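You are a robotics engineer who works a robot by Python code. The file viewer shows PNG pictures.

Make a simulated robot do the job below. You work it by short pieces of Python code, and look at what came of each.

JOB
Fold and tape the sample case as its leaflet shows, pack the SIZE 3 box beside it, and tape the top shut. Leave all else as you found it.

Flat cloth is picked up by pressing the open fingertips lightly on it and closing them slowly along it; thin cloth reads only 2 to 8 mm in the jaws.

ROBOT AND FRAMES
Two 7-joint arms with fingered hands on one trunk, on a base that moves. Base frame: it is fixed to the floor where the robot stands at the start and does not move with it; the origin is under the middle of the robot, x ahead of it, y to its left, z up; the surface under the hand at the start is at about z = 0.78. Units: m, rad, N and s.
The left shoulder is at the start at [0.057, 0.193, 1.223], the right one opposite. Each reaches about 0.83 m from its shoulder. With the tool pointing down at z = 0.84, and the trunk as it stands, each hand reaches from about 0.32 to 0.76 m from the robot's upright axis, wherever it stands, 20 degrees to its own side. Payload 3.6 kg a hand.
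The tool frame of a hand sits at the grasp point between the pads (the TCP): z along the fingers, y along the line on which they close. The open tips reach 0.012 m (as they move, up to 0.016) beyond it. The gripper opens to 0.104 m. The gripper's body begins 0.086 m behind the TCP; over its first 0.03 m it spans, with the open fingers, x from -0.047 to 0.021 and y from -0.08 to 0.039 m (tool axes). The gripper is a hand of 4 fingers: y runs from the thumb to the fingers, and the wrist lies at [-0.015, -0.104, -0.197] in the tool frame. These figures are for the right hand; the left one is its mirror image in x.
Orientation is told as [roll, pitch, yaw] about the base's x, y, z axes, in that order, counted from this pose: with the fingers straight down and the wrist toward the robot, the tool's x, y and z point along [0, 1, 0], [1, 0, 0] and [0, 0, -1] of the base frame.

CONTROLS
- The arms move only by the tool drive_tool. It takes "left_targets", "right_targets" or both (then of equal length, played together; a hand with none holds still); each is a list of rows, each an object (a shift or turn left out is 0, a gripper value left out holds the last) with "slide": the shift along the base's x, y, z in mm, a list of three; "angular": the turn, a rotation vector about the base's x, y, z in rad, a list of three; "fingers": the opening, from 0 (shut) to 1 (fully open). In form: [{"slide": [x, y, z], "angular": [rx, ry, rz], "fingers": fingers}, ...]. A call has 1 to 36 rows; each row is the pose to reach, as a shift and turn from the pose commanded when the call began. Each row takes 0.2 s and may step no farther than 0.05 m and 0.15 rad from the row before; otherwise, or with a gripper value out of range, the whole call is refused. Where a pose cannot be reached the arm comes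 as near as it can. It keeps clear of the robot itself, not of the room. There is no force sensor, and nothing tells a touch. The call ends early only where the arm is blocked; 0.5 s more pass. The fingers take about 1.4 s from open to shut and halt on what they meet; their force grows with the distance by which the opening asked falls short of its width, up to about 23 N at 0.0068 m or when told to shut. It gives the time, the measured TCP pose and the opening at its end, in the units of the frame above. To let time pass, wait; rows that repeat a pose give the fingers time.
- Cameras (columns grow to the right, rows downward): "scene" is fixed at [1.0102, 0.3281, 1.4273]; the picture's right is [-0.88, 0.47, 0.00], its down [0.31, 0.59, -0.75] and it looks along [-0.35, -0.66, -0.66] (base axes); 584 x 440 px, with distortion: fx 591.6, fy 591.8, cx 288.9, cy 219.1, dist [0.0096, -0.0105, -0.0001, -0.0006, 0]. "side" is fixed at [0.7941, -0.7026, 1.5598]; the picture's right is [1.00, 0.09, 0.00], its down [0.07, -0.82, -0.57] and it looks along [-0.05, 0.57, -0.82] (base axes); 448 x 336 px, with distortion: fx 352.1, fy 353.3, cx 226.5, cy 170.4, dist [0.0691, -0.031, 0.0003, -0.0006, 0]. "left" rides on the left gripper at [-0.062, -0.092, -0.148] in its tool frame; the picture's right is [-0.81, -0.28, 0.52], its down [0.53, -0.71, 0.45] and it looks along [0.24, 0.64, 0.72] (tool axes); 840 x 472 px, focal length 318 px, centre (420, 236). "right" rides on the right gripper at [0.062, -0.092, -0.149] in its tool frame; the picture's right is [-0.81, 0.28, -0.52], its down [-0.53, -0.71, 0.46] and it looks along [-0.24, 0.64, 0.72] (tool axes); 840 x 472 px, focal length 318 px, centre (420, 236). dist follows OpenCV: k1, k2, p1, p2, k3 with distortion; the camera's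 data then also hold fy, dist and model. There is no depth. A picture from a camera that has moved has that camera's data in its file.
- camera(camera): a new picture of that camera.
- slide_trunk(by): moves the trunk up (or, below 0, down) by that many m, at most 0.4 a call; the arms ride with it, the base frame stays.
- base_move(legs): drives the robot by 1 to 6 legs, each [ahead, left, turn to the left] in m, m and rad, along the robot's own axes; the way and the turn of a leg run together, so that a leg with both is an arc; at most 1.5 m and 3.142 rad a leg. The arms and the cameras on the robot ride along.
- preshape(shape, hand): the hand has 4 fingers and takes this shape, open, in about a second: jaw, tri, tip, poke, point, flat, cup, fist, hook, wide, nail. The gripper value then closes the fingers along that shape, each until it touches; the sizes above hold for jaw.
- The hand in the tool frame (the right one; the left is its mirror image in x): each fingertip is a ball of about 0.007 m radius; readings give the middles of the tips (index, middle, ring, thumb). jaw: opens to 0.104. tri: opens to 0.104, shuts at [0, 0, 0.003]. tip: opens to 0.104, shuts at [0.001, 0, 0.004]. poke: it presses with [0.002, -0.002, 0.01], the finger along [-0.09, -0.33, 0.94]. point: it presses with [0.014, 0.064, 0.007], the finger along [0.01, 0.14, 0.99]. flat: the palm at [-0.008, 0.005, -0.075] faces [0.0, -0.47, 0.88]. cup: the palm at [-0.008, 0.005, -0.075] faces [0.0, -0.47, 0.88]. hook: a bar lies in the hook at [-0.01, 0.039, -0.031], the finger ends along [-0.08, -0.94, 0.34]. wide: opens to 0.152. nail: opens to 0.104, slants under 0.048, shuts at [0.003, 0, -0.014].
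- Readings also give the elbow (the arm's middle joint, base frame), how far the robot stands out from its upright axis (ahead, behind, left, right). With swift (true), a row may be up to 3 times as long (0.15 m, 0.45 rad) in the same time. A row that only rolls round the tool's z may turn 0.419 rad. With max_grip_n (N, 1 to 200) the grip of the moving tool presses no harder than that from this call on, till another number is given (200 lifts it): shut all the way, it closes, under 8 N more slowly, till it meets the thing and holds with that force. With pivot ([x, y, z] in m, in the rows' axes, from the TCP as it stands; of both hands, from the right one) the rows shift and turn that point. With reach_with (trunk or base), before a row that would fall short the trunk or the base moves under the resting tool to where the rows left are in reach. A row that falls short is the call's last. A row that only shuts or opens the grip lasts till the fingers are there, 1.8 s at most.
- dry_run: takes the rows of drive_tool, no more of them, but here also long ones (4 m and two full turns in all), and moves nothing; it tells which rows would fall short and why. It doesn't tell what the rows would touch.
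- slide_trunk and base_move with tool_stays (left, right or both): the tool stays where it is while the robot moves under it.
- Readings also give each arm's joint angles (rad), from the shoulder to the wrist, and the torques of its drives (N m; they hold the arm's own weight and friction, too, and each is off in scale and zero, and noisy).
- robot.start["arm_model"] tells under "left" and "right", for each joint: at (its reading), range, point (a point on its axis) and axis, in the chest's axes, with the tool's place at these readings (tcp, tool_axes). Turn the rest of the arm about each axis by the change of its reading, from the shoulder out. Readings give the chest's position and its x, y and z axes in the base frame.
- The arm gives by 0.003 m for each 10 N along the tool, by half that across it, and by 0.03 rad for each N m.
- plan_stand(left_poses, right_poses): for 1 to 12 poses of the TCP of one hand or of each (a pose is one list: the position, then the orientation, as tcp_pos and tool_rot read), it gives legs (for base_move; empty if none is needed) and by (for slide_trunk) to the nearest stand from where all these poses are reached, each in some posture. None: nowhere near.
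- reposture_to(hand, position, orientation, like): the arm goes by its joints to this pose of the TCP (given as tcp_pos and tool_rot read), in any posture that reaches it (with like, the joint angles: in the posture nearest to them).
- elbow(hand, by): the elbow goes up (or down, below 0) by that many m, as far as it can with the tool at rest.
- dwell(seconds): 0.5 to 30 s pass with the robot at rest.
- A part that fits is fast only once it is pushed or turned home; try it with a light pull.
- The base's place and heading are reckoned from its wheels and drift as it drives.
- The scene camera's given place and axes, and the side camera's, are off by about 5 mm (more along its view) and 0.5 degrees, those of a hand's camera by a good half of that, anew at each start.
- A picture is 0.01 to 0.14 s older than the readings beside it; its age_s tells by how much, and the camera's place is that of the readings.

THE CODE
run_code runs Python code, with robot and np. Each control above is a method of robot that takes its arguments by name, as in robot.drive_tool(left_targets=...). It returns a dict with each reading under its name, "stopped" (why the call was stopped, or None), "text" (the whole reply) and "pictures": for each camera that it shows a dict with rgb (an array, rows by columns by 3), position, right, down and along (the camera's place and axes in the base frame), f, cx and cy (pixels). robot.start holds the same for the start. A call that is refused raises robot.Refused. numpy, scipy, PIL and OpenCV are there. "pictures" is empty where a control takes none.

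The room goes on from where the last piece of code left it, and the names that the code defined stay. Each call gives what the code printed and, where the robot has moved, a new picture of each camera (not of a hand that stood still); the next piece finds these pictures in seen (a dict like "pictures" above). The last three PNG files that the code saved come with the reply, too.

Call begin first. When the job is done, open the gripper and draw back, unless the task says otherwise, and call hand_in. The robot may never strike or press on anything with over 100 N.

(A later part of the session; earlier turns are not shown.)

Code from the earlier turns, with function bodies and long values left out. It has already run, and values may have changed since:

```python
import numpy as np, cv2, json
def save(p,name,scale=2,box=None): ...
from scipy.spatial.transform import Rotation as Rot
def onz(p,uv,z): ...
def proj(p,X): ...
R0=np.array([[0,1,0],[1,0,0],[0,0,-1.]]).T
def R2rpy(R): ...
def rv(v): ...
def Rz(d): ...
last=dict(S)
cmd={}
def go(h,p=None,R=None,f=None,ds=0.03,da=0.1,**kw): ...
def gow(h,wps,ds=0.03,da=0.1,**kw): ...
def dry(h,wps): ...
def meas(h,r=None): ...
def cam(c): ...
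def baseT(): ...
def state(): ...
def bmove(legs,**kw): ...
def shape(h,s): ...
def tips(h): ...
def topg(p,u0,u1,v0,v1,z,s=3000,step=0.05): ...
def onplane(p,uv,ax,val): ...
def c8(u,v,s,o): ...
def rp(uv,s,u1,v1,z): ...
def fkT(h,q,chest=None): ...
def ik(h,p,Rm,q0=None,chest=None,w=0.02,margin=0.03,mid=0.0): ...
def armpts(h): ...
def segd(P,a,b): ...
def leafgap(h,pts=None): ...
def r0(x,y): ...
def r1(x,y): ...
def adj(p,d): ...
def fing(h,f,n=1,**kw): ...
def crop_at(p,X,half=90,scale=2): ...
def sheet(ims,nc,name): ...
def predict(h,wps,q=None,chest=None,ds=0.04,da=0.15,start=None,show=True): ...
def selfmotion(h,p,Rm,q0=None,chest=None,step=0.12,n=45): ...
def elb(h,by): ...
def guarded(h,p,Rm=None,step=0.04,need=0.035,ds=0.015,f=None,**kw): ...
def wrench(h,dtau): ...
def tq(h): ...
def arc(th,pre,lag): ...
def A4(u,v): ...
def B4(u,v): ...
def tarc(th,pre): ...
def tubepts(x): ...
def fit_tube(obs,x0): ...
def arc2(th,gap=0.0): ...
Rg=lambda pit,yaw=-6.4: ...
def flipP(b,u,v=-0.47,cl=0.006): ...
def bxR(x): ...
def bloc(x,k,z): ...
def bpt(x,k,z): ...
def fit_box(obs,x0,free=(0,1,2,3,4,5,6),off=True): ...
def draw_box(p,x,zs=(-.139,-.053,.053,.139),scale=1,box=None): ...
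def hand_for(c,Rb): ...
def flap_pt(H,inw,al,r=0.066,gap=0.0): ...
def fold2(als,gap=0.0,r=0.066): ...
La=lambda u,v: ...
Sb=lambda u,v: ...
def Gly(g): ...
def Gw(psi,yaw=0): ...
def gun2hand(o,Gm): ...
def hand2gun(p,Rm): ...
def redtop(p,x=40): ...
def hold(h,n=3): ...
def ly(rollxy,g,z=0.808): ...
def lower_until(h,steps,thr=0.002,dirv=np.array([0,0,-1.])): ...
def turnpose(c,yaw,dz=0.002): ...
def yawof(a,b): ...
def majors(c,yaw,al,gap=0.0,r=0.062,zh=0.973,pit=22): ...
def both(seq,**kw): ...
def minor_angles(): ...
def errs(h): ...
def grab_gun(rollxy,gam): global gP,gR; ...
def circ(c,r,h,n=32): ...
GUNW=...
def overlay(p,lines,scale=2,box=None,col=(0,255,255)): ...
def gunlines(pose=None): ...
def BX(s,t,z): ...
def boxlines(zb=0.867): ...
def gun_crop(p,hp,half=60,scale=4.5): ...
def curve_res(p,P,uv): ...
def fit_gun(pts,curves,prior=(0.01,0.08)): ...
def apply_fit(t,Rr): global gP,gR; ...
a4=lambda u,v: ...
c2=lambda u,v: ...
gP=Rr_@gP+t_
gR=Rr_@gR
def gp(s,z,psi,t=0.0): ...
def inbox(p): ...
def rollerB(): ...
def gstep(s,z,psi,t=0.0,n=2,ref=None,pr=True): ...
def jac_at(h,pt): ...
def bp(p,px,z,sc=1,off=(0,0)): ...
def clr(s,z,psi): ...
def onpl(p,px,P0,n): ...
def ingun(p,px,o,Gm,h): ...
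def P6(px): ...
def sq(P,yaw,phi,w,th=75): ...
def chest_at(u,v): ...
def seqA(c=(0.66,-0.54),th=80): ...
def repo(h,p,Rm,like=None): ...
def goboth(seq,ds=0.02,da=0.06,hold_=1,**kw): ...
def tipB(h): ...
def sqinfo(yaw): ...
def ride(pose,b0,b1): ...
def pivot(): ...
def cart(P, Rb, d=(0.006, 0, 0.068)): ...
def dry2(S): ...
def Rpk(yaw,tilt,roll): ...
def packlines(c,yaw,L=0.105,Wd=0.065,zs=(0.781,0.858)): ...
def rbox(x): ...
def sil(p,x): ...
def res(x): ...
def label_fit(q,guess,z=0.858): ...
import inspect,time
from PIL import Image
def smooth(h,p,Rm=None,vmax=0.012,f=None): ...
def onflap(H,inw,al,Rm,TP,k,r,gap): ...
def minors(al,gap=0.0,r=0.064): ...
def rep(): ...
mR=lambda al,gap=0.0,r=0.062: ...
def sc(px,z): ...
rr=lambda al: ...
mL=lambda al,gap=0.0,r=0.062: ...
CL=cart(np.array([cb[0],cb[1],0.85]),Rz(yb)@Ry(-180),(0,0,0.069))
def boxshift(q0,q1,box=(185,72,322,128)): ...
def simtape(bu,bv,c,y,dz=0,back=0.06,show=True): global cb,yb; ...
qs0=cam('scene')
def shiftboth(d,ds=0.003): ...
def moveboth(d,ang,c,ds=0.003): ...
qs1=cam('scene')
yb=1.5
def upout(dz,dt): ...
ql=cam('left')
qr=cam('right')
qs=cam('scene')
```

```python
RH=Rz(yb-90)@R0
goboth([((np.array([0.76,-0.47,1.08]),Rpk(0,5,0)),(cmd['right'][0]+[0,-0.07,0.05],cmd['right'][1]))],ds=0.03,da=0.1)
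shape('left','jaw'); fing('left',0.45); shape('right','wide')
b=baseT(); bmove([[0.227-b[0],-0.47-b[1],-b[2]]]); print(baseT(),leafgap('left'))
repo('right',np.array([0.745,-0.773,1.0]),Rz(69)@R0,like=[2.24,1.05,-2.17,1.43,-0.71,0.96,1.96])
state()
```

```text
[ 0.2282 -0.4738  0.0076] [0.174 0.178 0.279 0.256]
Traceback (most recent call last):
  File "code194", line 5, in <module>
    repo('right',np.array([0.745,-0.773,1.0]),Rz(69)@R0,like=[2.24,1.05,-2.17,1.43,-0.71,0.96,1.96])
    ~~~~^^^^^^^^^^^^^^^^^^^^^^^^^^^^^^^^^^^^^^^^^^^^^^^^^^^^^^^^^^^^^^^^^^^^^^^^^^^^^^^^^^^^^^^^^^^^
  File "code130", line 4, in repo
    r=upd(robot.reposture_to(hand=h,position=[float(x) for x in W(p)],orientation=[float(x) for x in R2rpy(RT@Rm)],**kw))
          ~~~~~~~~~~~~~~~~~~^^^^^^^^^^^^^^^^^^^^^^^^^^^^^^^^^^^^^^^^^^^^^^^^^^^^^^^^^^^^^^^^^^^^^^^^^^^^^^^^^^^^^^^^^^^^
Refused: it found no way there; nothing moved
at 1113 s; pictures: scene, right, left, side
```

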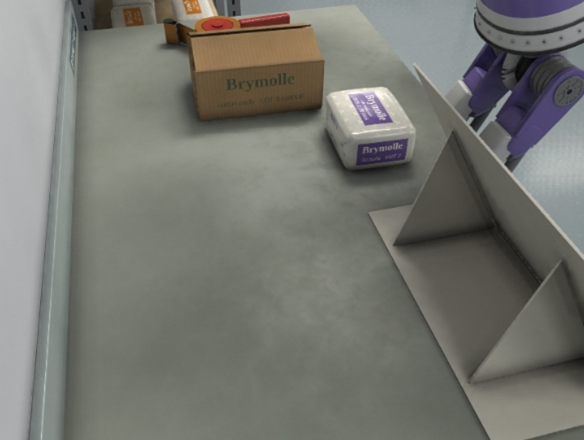

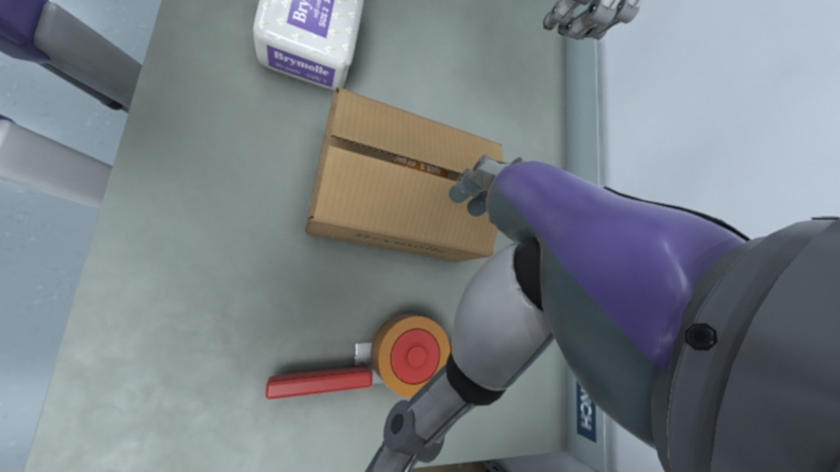

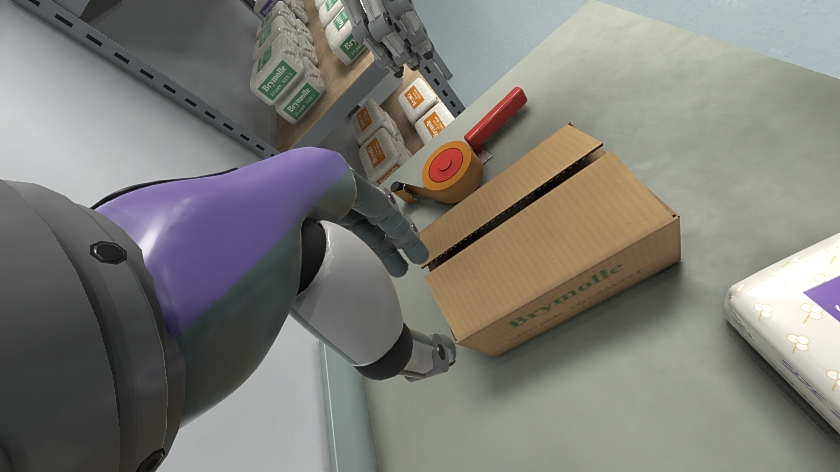

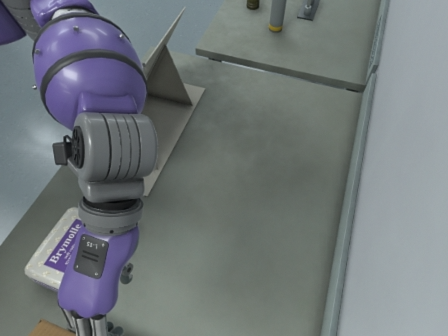

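```python
state()
qa_=np.array([2.25,1.11,-2.2,1.5,2.2,-0.35,-1.0]); pa,Ra_=fkT('right',qa_)[:2]; print(pa,np.degrees(R2rpy(Ra_)))
qb_=qa_+[0,0,0,0,-np.pi,0.7,np.pi]; print(fkT('right',qb_)[0],qb_)
for x in np.linspace(0,1,6): print(fkT('right',qa_+(qb_-qa_)*x)[0].round(3))
q=predict('right',[(pa,Ra_)]); dry('right',[(pa,Ra_)]);
```

```text
left [ 0.7562 -0.3972  1.0801] [  4.9  -0.1 -89.5] op 0.0468 jaw q [ 2.14  0.68 -1.75  1.5   2.17 -1.03 -0.92] el [ 0.53 -0.11  1.28]
right [ 0.6471 -0.6962  1.0981] [-0.2 22.1 68.4] op 0.152 wide q [ 2.01  1.06 -1.39  1.94  1.77 -1.54 -0.29] el [ 0.45 -0.92  1.25]
t 1112.7 base [ 0.2282 -0.4738  0.0076] chest [ 0.2584 -0.4725  1.2448] bow 21.1 trunk [-0.465, 0.071]
[ 0.8399 -0.8     1.0173] [-20.8692 -12.4125  50.2611]
[ 0.8399 -0.7999  1.0174] [ 2.25    1.11   -2.2     1.5    -0.9416  0.35    2.1416]
[ 0.84  -0.8    1.017]
[ 0.87  -0.832  1.034]
[ 0.89  -0.829  1.062]
[ 0.889 -0.802  1.074]
[ 0.866 -0.783  1.054]
[ 0.84  -0.8    1.017]
right [ 0.8399 -0.8     1.0173] err 0.000 q [ 1.64  1.16 -1.34  1.5   1.71 -0.61 -0.77] el [ 0.42 -0.94  1.2 ] wr [ 0.71 -0.87  1.18] leaf [0.576 0.63  0.558 0.608]
every row is in reach
at 1113 s; pictures: scene, side
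```

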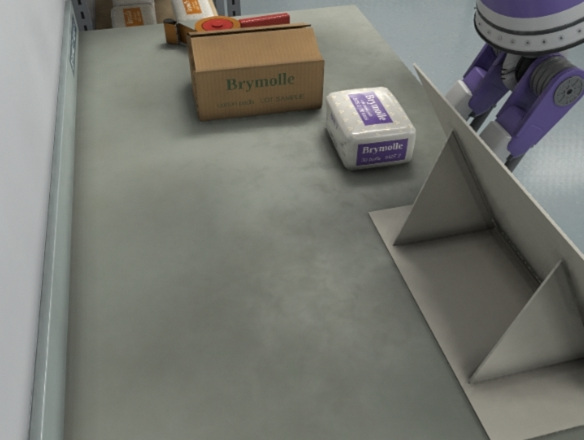

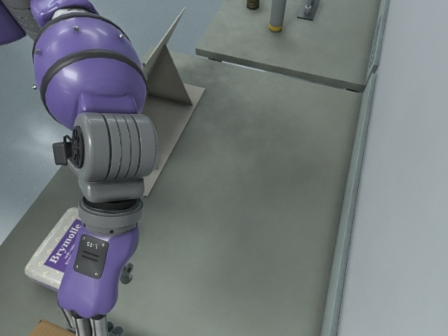

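```python
go('right',pa+[0,0.02,0.02],Ra_)
print(np.round(last['right_joint angles'],2))
try:
    repo('right',pa+[0,0.02,0.02],Ra_,like=qb_)
except robot.Refused as e: print('refused',e)
state()
```

```text
right at [ 0.8385 -0.7806  1.0373] err mm [-1.4 -0.6  0. ] deg [ 0.1  0.2 -0.1] op 0.152
[ 1.69  1.16 -1.34  1.56  1.62 -0.65 -0.64]
right at [ 0.8392 -0.7798  1.0369] err [-0.0007  0.0002 -0.0004] q [ 2.29  1.11 -2.16  1.56 -1.14  0.38  2.36] el [ 0.44 -0.94  1.27]
left [ 0.7562 -0.3973  1.0804] [  4.9  -0.1 -89.5] op 0.0468 jaw q [ 2.15  0.68 -1.74  1.51  2.17 -1.03 -0.92] el [ 0.53 -0.11  1.29]
right [ 0.8392 -0.7798  1.0369] [-20.8 -12.5  50.3] op 0.152 wide q [ 2.29  1.11 -2.16  1.56 -1.14  0.38  2.36] el [ 0.44 -0.94  1.27]
t 1118.5 base [ 0.2282 -0.4736  0.0076] chest [ 0.2587 -0.4728  1.242 ] bow 21.5 trunk [-0.465, 0.071]
at 1118 s; pictures: scene, right, side
```

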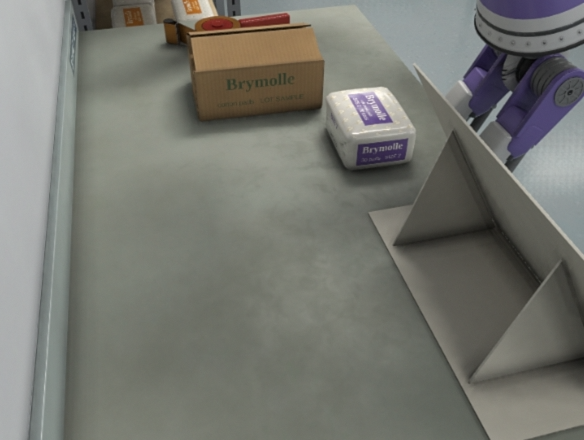

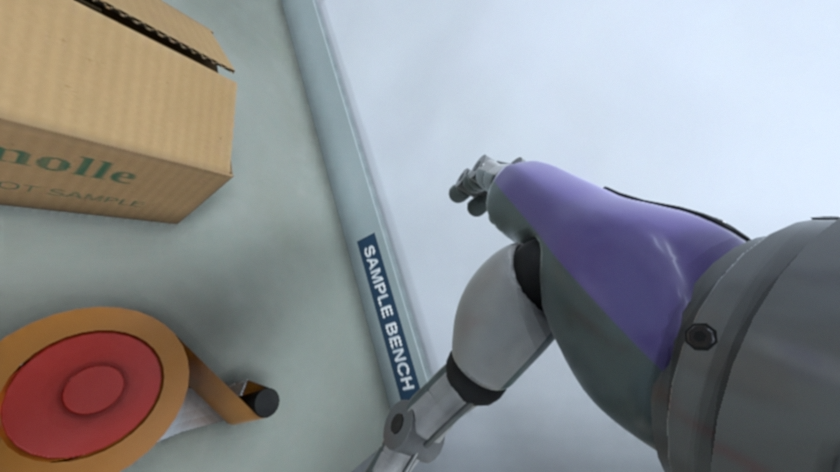

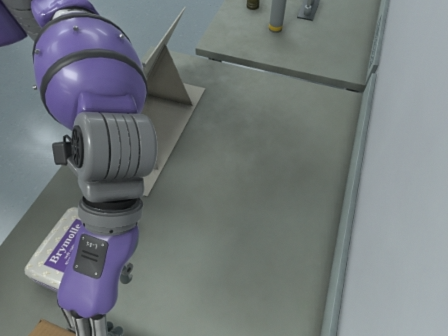

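```python
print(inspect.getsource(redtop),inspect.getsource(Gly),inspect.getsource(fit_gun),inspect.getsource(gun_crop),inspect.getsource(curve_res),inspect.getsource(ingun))
go('left',[0.79,-0.56,1.04],Rpk(-10,0,0))
ql=cam('left')
o,Gm=ly((0.750,-0.772),9.5)
GL=[o+P@Gm.T for P in GUNW]
Image.fromarray(overlay(ql,GL+boxlines(0.781),2)).save('a.png')
go('right',[0.745,-0.773,0.93],Rz(69)@R0,f=0.95); print(np.round(last['right_joint angles'],2))
qr=cam('right'); Image.fromarray(overlay(qr,GL+boxlines(0.781),2)).save('b.png')
```

```text
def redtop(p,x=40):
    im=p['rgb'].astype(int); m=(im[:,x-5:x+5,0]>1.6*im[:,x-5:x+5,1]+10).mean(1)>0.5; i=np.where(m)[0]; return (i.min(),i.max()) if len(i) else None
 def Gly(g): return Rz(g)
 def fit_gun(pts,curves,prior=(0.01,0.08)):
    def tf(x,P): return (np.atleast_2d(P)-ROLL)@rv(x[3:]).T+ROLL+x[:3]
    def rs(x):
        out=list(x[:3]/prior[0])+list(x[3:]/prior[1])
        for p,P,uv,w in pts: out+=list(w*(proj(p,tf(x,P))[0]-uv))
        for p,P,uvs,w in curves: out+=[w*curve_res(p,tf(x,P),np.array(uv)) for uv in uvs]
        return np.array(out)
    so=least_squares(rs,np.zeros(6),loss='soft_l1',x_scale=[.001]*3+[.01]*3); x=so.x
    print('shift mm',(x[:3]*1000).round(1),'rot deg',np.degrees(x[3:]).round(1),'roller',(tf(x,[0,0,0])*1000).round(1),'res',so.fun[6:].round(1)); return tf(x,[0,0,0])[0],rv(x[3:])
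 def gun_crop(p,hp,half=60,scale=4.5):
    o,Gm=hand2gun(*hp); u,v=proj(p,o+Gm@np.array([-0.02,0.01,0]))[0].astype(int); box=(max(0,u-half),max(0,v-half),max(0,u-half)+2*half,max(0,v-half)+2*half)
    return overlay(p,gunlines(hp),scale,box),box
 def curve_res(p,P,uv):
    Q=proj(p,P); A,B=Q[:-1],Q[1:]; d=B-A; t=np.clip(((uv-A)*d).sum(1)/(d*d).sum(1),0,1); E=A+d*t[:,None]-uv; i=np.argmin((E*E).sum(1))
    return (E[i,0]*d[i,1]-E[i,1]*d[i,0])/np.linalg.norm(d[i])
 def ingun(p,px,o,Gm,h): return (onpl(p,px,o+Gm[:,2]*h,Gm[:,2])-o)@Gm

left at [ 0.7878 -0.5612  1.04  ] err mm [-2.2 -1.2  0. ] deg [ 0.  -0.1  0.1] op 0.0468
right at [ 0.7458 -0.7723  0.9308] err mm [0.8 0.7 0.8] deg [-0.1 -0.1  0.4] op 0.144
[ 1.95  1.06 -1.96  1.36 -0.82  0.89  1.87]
at 1122 s; pictures: scene, right, left, side, a.png, b.png
```

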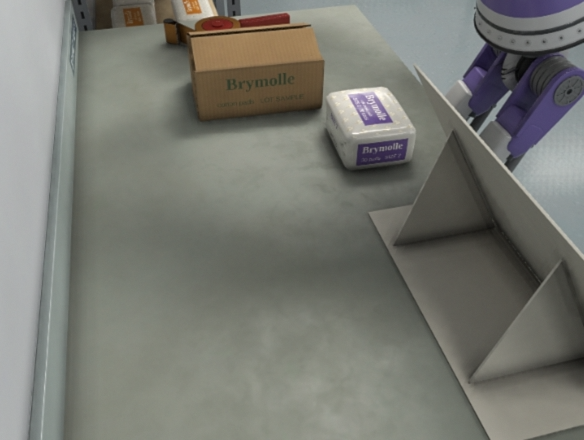

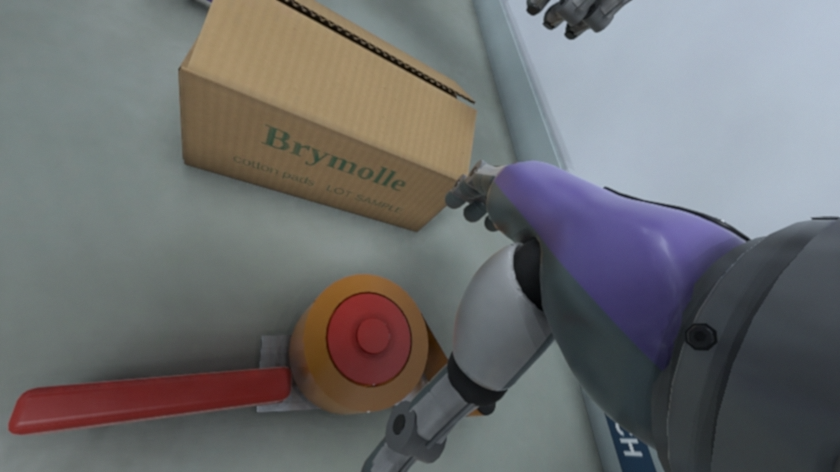

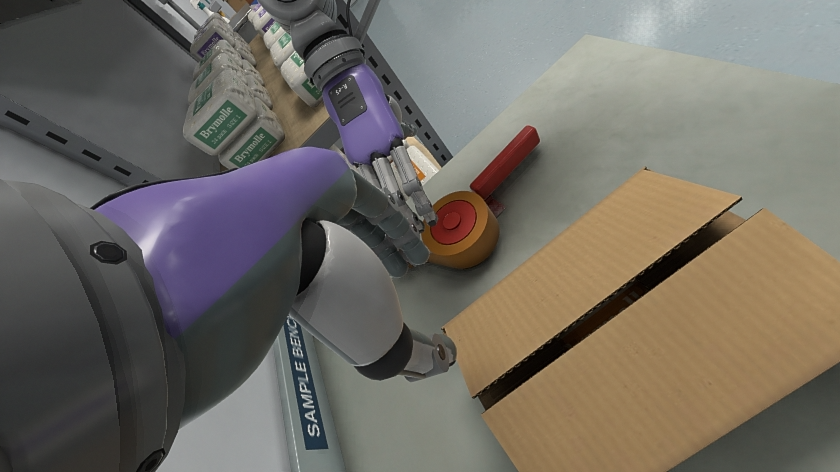

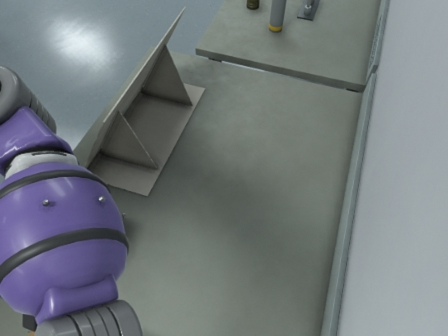

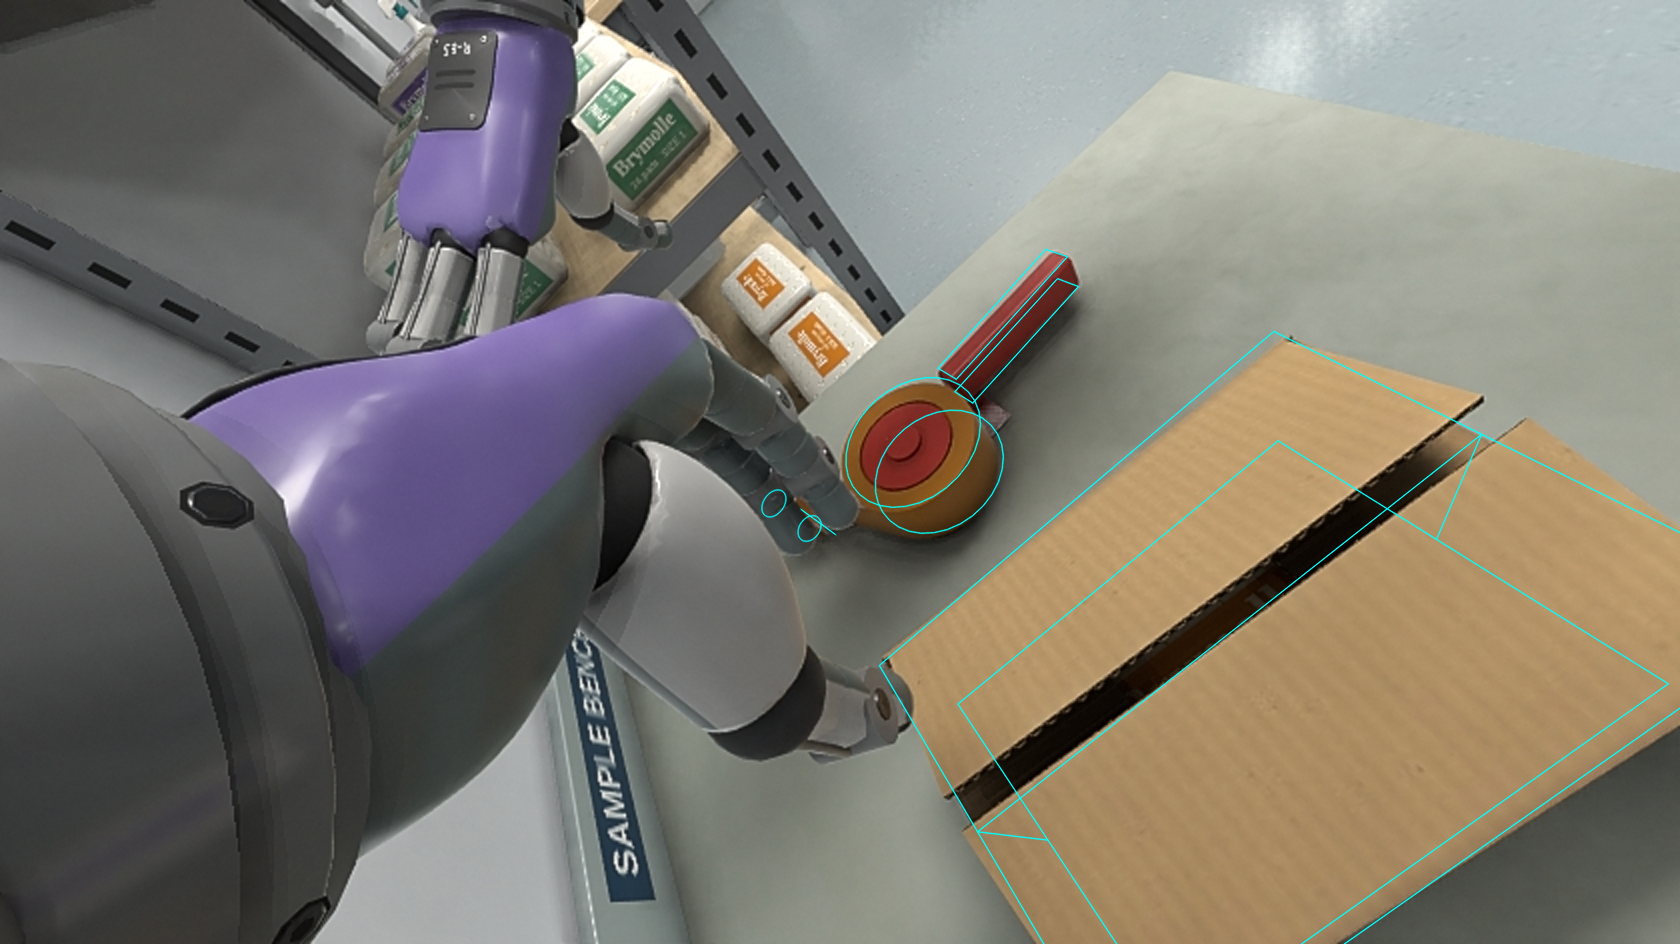

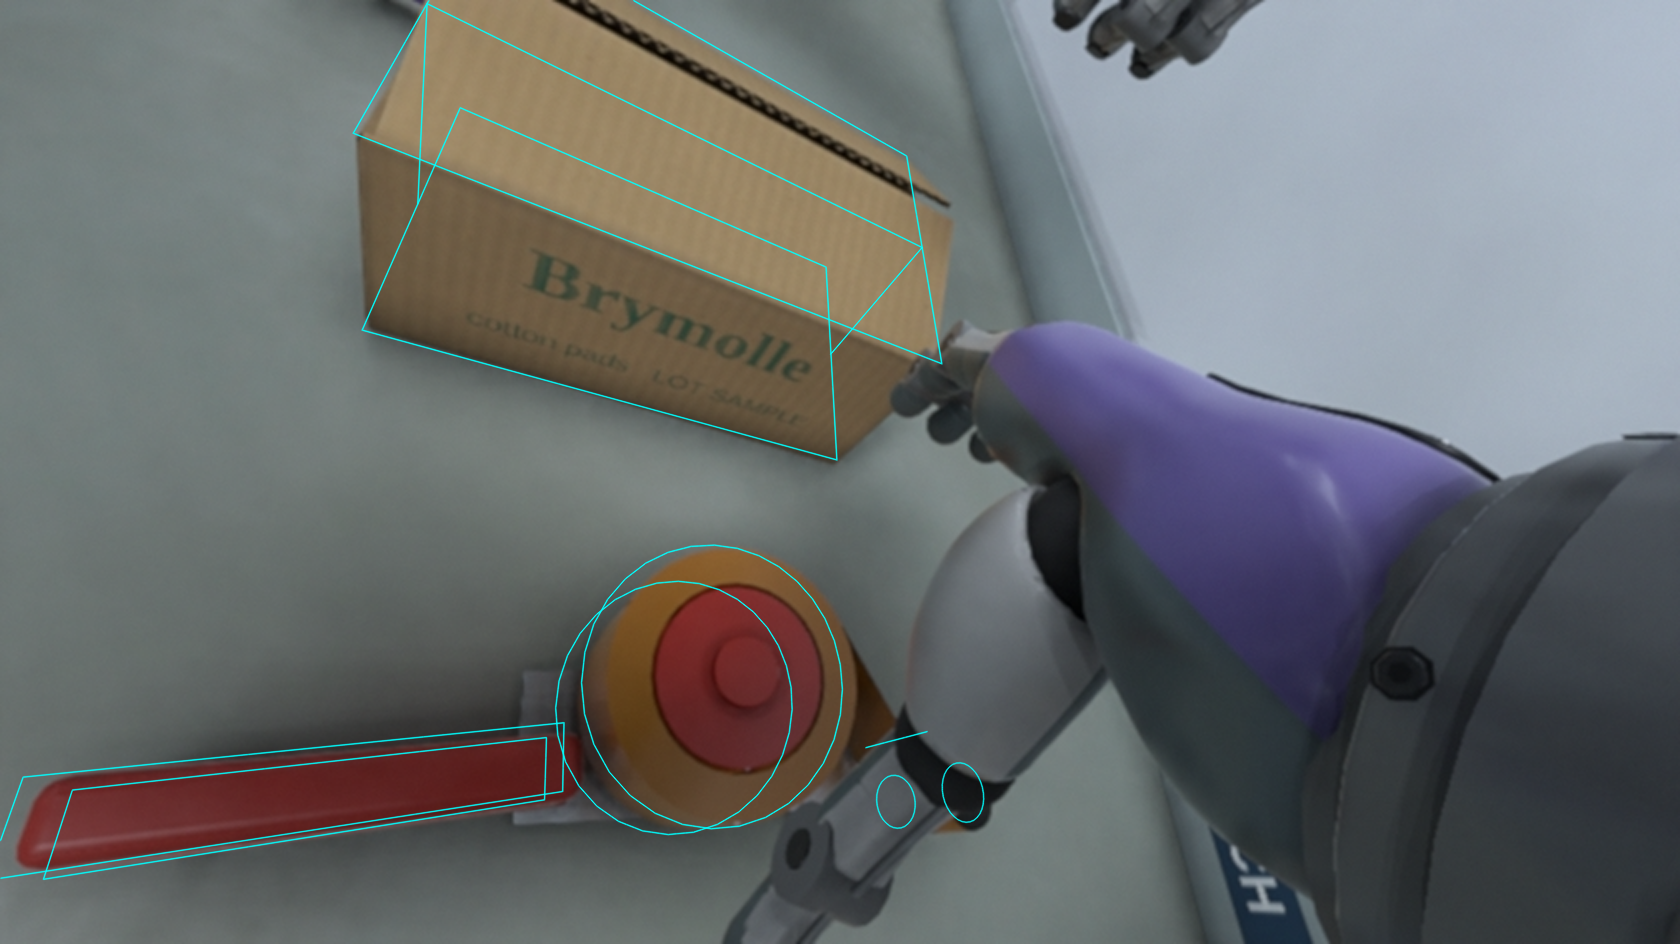

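```python
def hubfit(q,guess,z=0.833):
    hsv=cv2.cvtColor(q['rgb'],cv2.COLOR_RGB2HSV); m=(((hsv[...,0]<8)|(hsv[...,0]>172))&(hsv[...,1]>110)).astype(np.uint8)
    n,lab,st,cen=cv2.connectedComponentsWithStats(m); c=proj(q,np.r_[guess[:2],z])[0]
    k=min((i for i in range(1,n) if st[i,4]>200),key=lambda i:np.hypot(*(cen[i]-c)))
    cs=max(cv2.findContours((lab==k).astype(np.uint8),cv2.RETR_EXTERNAL,cv2.CHAIN_APPROX_NONE)[0],key=len)[:,0]
    P=np.array([onz(q,p_,z)[:2] for p_ in cs]); A=np.c_[2*P,np.ones(len(P))]; x=np.linalg.lstsq(A,(P*P).sum(1),rcond=None)[0]
    return x[:2].round(4),round(float(np.sqrt(x[2]+x[:2]@x[:2])),4)
print(hubfit(ql,(0.75,-0.772)),hubfit(qr,(0.75,-0.772)))
h0=onz(qr,np.array((560,735))/2,0.825); h1=onz(qr,np.array((60,785))/2,0.825); print(h0,h1,np.degrees(np.arctan2(*(h0-h1)[[1,0]])))
h0=onz(ql,np.array((941,373))/2,0.825); h1=onz(ql,np.array((1048,252))/2,0.825); print(h0,h1,np.degrees(np.arctan2(*(h0-h1)[[1,0]])))
print([onz(ql,np.array(p)/2,0.887).round(4) for p in[(1290,339),(886,660)]])
print([onz(qr,np.array(p)/2,0.781).round(4) for p in[(368,328),(836,461)]])
print(GUNW[5])
```

```text
(array([ 0.7551, -0.7701]), 0.0364) (array([ 0.7574, -0.7713]), 0.0364)
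[ 0.6933 -0.798   0.825 ] [ 0.5776 -0.8161  0.825 ] 8.884252863733277
[ 0.6982 -0.8078  0.825 ] [ 0.575  -0.8305  0.825 ] 10.43737460115513
[array([ 0.5801, -0.6143,  0.887 ]), array([ 0.833 , -0.6159,  0.887 ])]
[array([ 0.5835, -0.6206,  0.781 ]), array([ 0.8373, -0.6172,  0.781 ])]
[[-0.167  0.026  0.017]
 [-0.292  0.026  0.017]
 [-0.292  0.048  0.017]
 [-0.167  0.048  0.017]
 [-0.167  0.026  0.017]]
at 1122 s; pictures: none, as the robot has not moved
```

```python
go('left',[0.76,-0.46,1.04],Rpk(0,0,0))
gR_old,gP_old=gR.copy(),gP.copy()
grab_gun((0.756,-0.7707),9.5)
Rr_=rv(np.radians(-4.5)*gR[:,1]); apply_fit(np.array([-0.0021,0.0034,0.0117]),Rr_)
print(gP.round(4),gP_old.round(4),np.degrees(Rot.from_matrix(gR@gR_old.T).as_rotvec()).round(1))
ql=cam('left'); qr=cam('right'); qs=cam('scene')
Image.fromarray(overlay(ql,gunlines(),2)).save('a.png'); Image.fromarray(overlay(qr,gunlines(),2)).save('b.png')
```

```text
left at [ 0.7582 -0.4599  1.0395] err mm [-1.8  0.1 -0.5] deg [-0.2  0.1  0. ] op 0.0468
right at [ 0.7524 -0.7686  0.8747] err mm [ 1.   0.4 -0.3] deg [ 0.1 -0.  -0.3] op 0.144
right at [ 0.7519 -0.7694  0.8051] err mm [ 0.6 -0.5  0.1] deg [ 0.1 -0.  -0.3] op 0.144
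0.1181 [[ 0.006   0.0664 -0.0014]
 [-0.0114  0.0617  0.0006]
 [-0.027   0.0622 -0.0016]
 [-0.0001 -0.0551  0.0014]]
right at [ 0.7516 -0.7696  0.8349] err mm [ 0.3 -0.7 -0.1] deg [-0.1  0.   0.1] op 0.1014
right at [ 0.7312 -0.7691  0.9545] err mm [-0.1 -0.2 -0.5] deg [-0.1  0.   0.1] op 0.1015
[-0.1106  0.0595 -0.0049] [-0.1106  0.0595 -0.0049] [0. 0. 0.]
at 1131 s; pictures: scene, right, left, side, a.png, b.png
```

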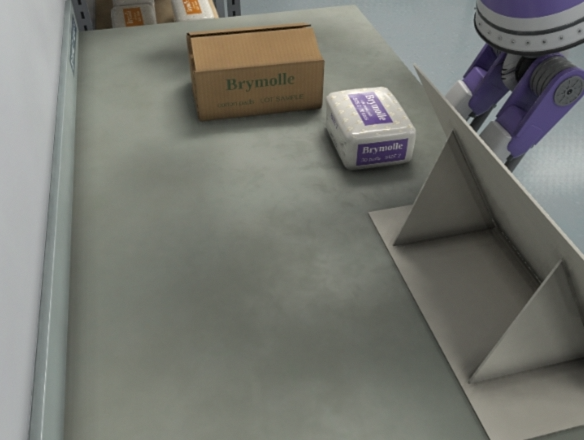

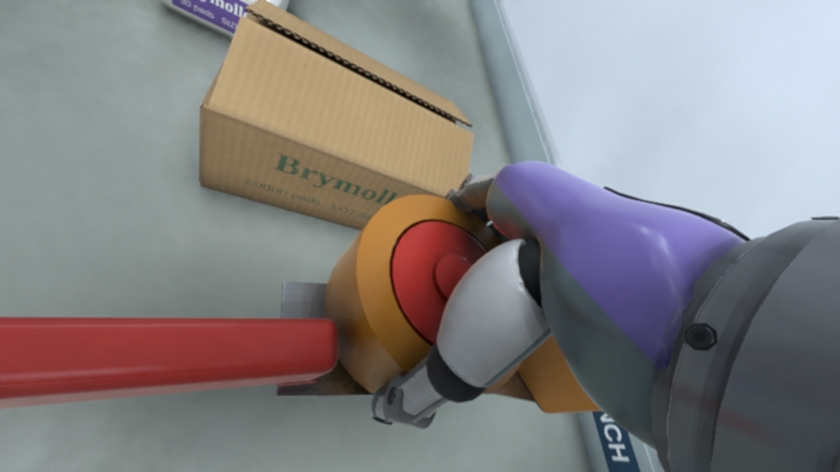

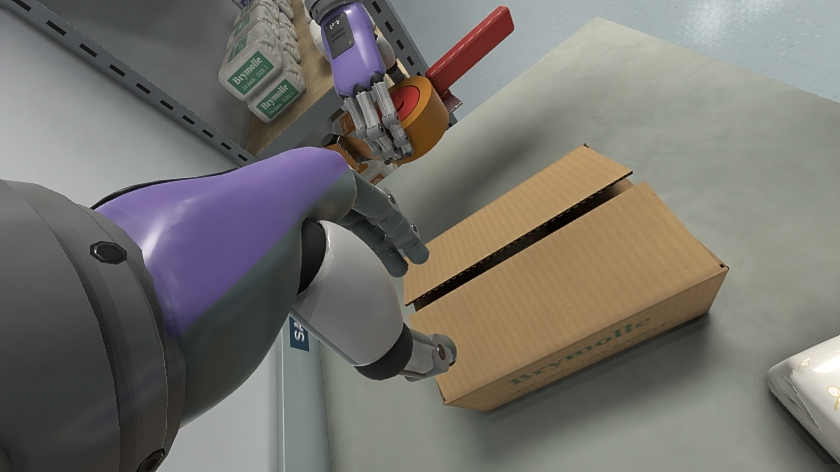

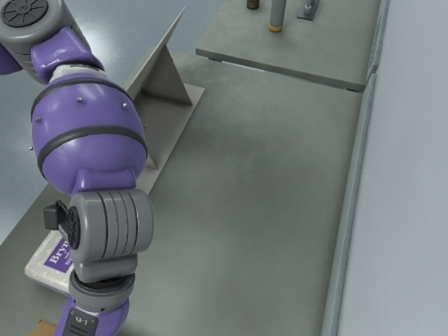

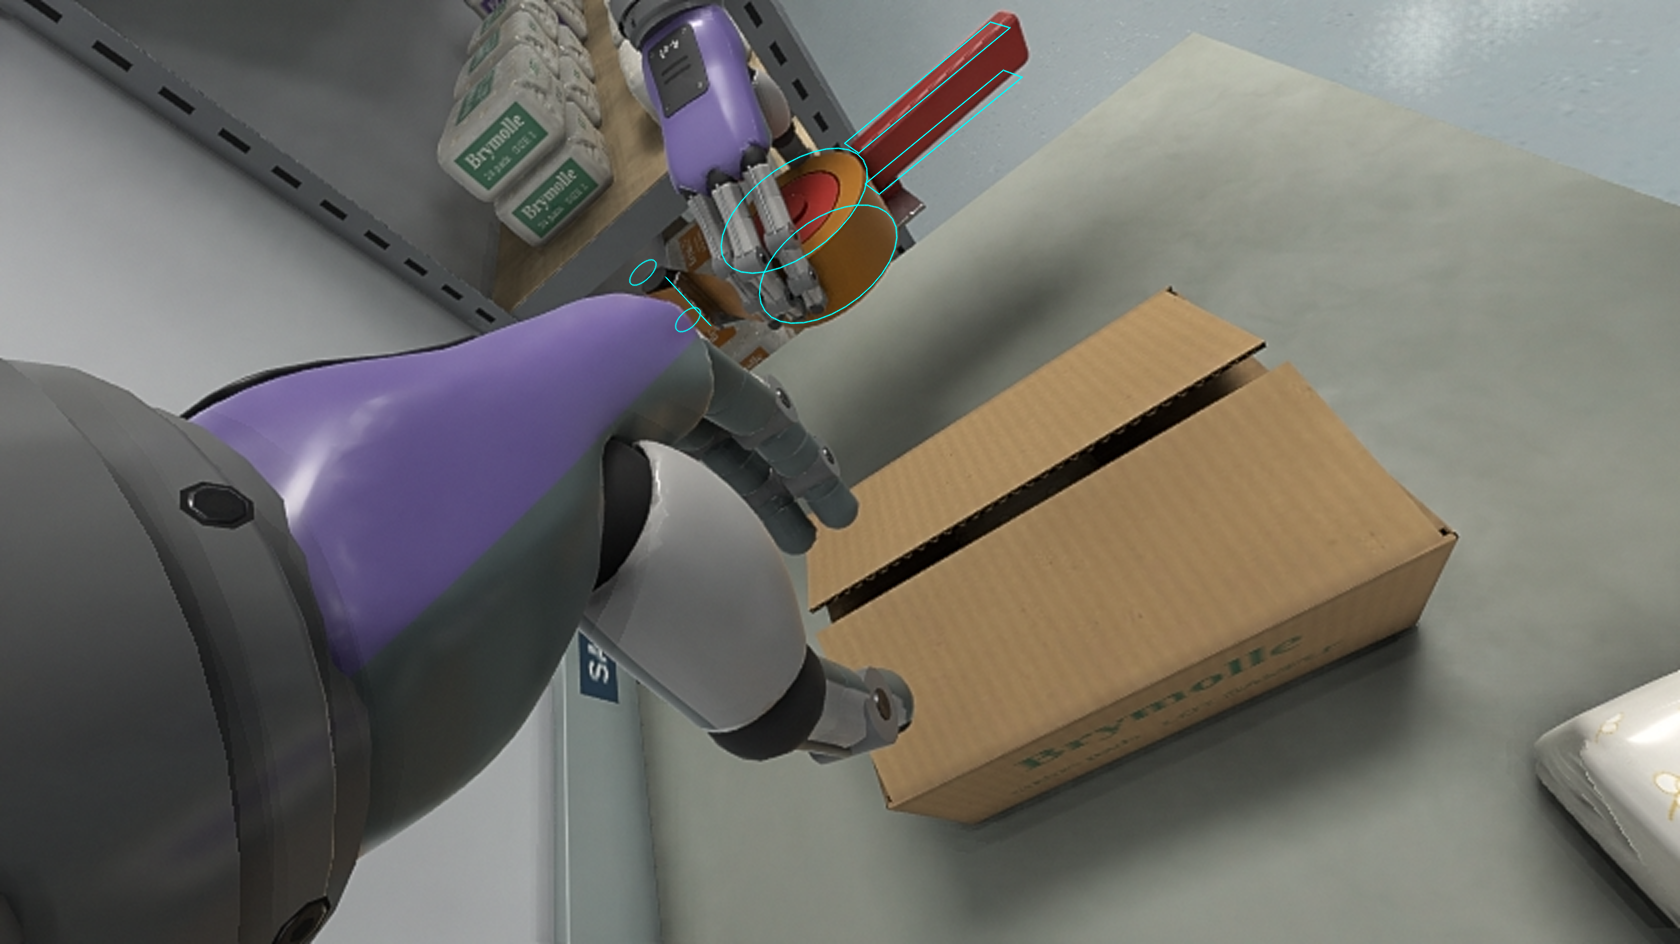

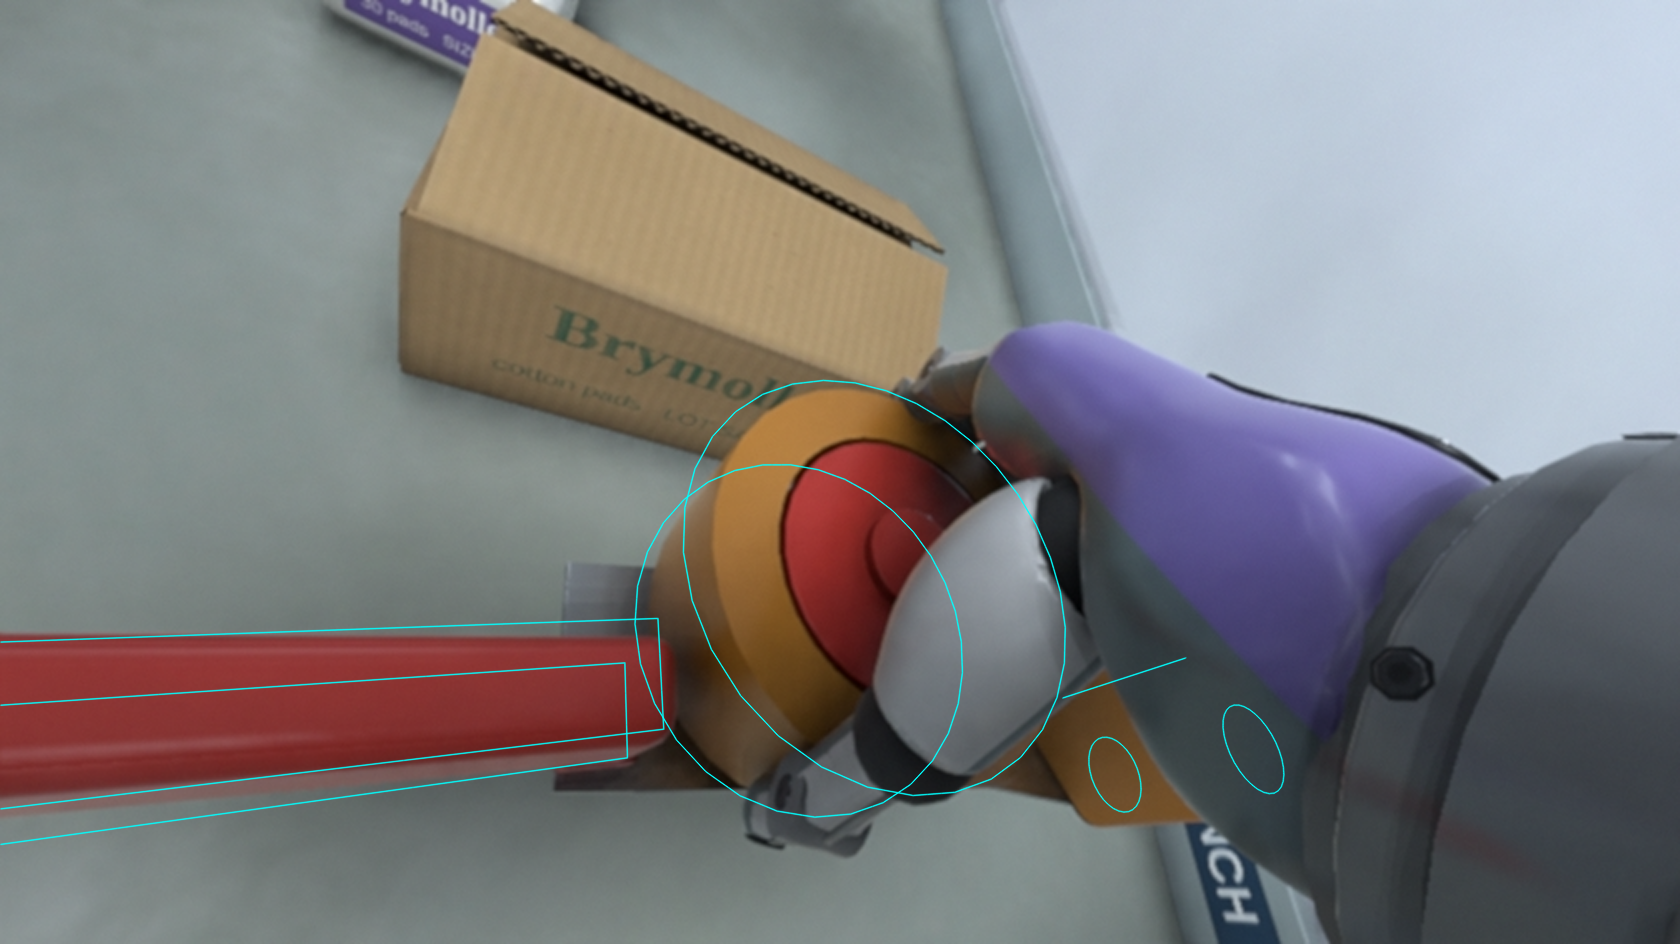

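```python
print(np.array(last['right_fingertips']))
predict('right',[gun2hand([0.80,-0.69,0.93],Gw(35))])
gow('right',[gun2hand([0.80,-0.69,0.93],Gw(35))],ds=0.02,da=0.08); hold('right',2)
print(last['right_opening'],np.round(last['right_joint angles'],2))
V=[]
go('left',[0.86,-0.53,0.99],Rpk(-12,10,-15)); V.append((cam('left'),meas('right')))
Image.fromarray(overlay(V[0][0],gunlines(V[0][1]),2)).save('a.png')
qs=cam('scene'); qr=cam('right'); Image.fromarray(overlay(qr,gunlines(),2)).save('b.png')
```

```text
[[ 0.0081  0.0677 -0.0028]
 [-0.0102  0.0643  0.0007]
 [-0.027   0.0622 -0.0016]
 [-0.0003 -0.0527  0.0022]]
right [ 0.7853 -0.6851  1.0547] err 0.000 q [ 1.46  1.06 -1.6   1.31  0.56  0.87  2.31] el [ 0.43 -0.92  1.16] wr [ 0.68 -0.88  1.02] leaf [0.577 0.712 0.56  0.697]
right at [ 0.7865 -0.6865  1.0545] err mm [ 1.2 -1.4 -0.2] deg [-0.2  0.2 -0.1] op 0.1017
0.1017 [ 1.46  1.06 -1.6   1.31  0.55  0.87  2.32]
STOP None ['left hand out of reach, approached as far as the arm can: row 5 (row 5: the arm is stretched; short by 0.013 m and 0.035 rad)']
at 1139 s; pictures: scene, right, left, side, a.png, b.png
```

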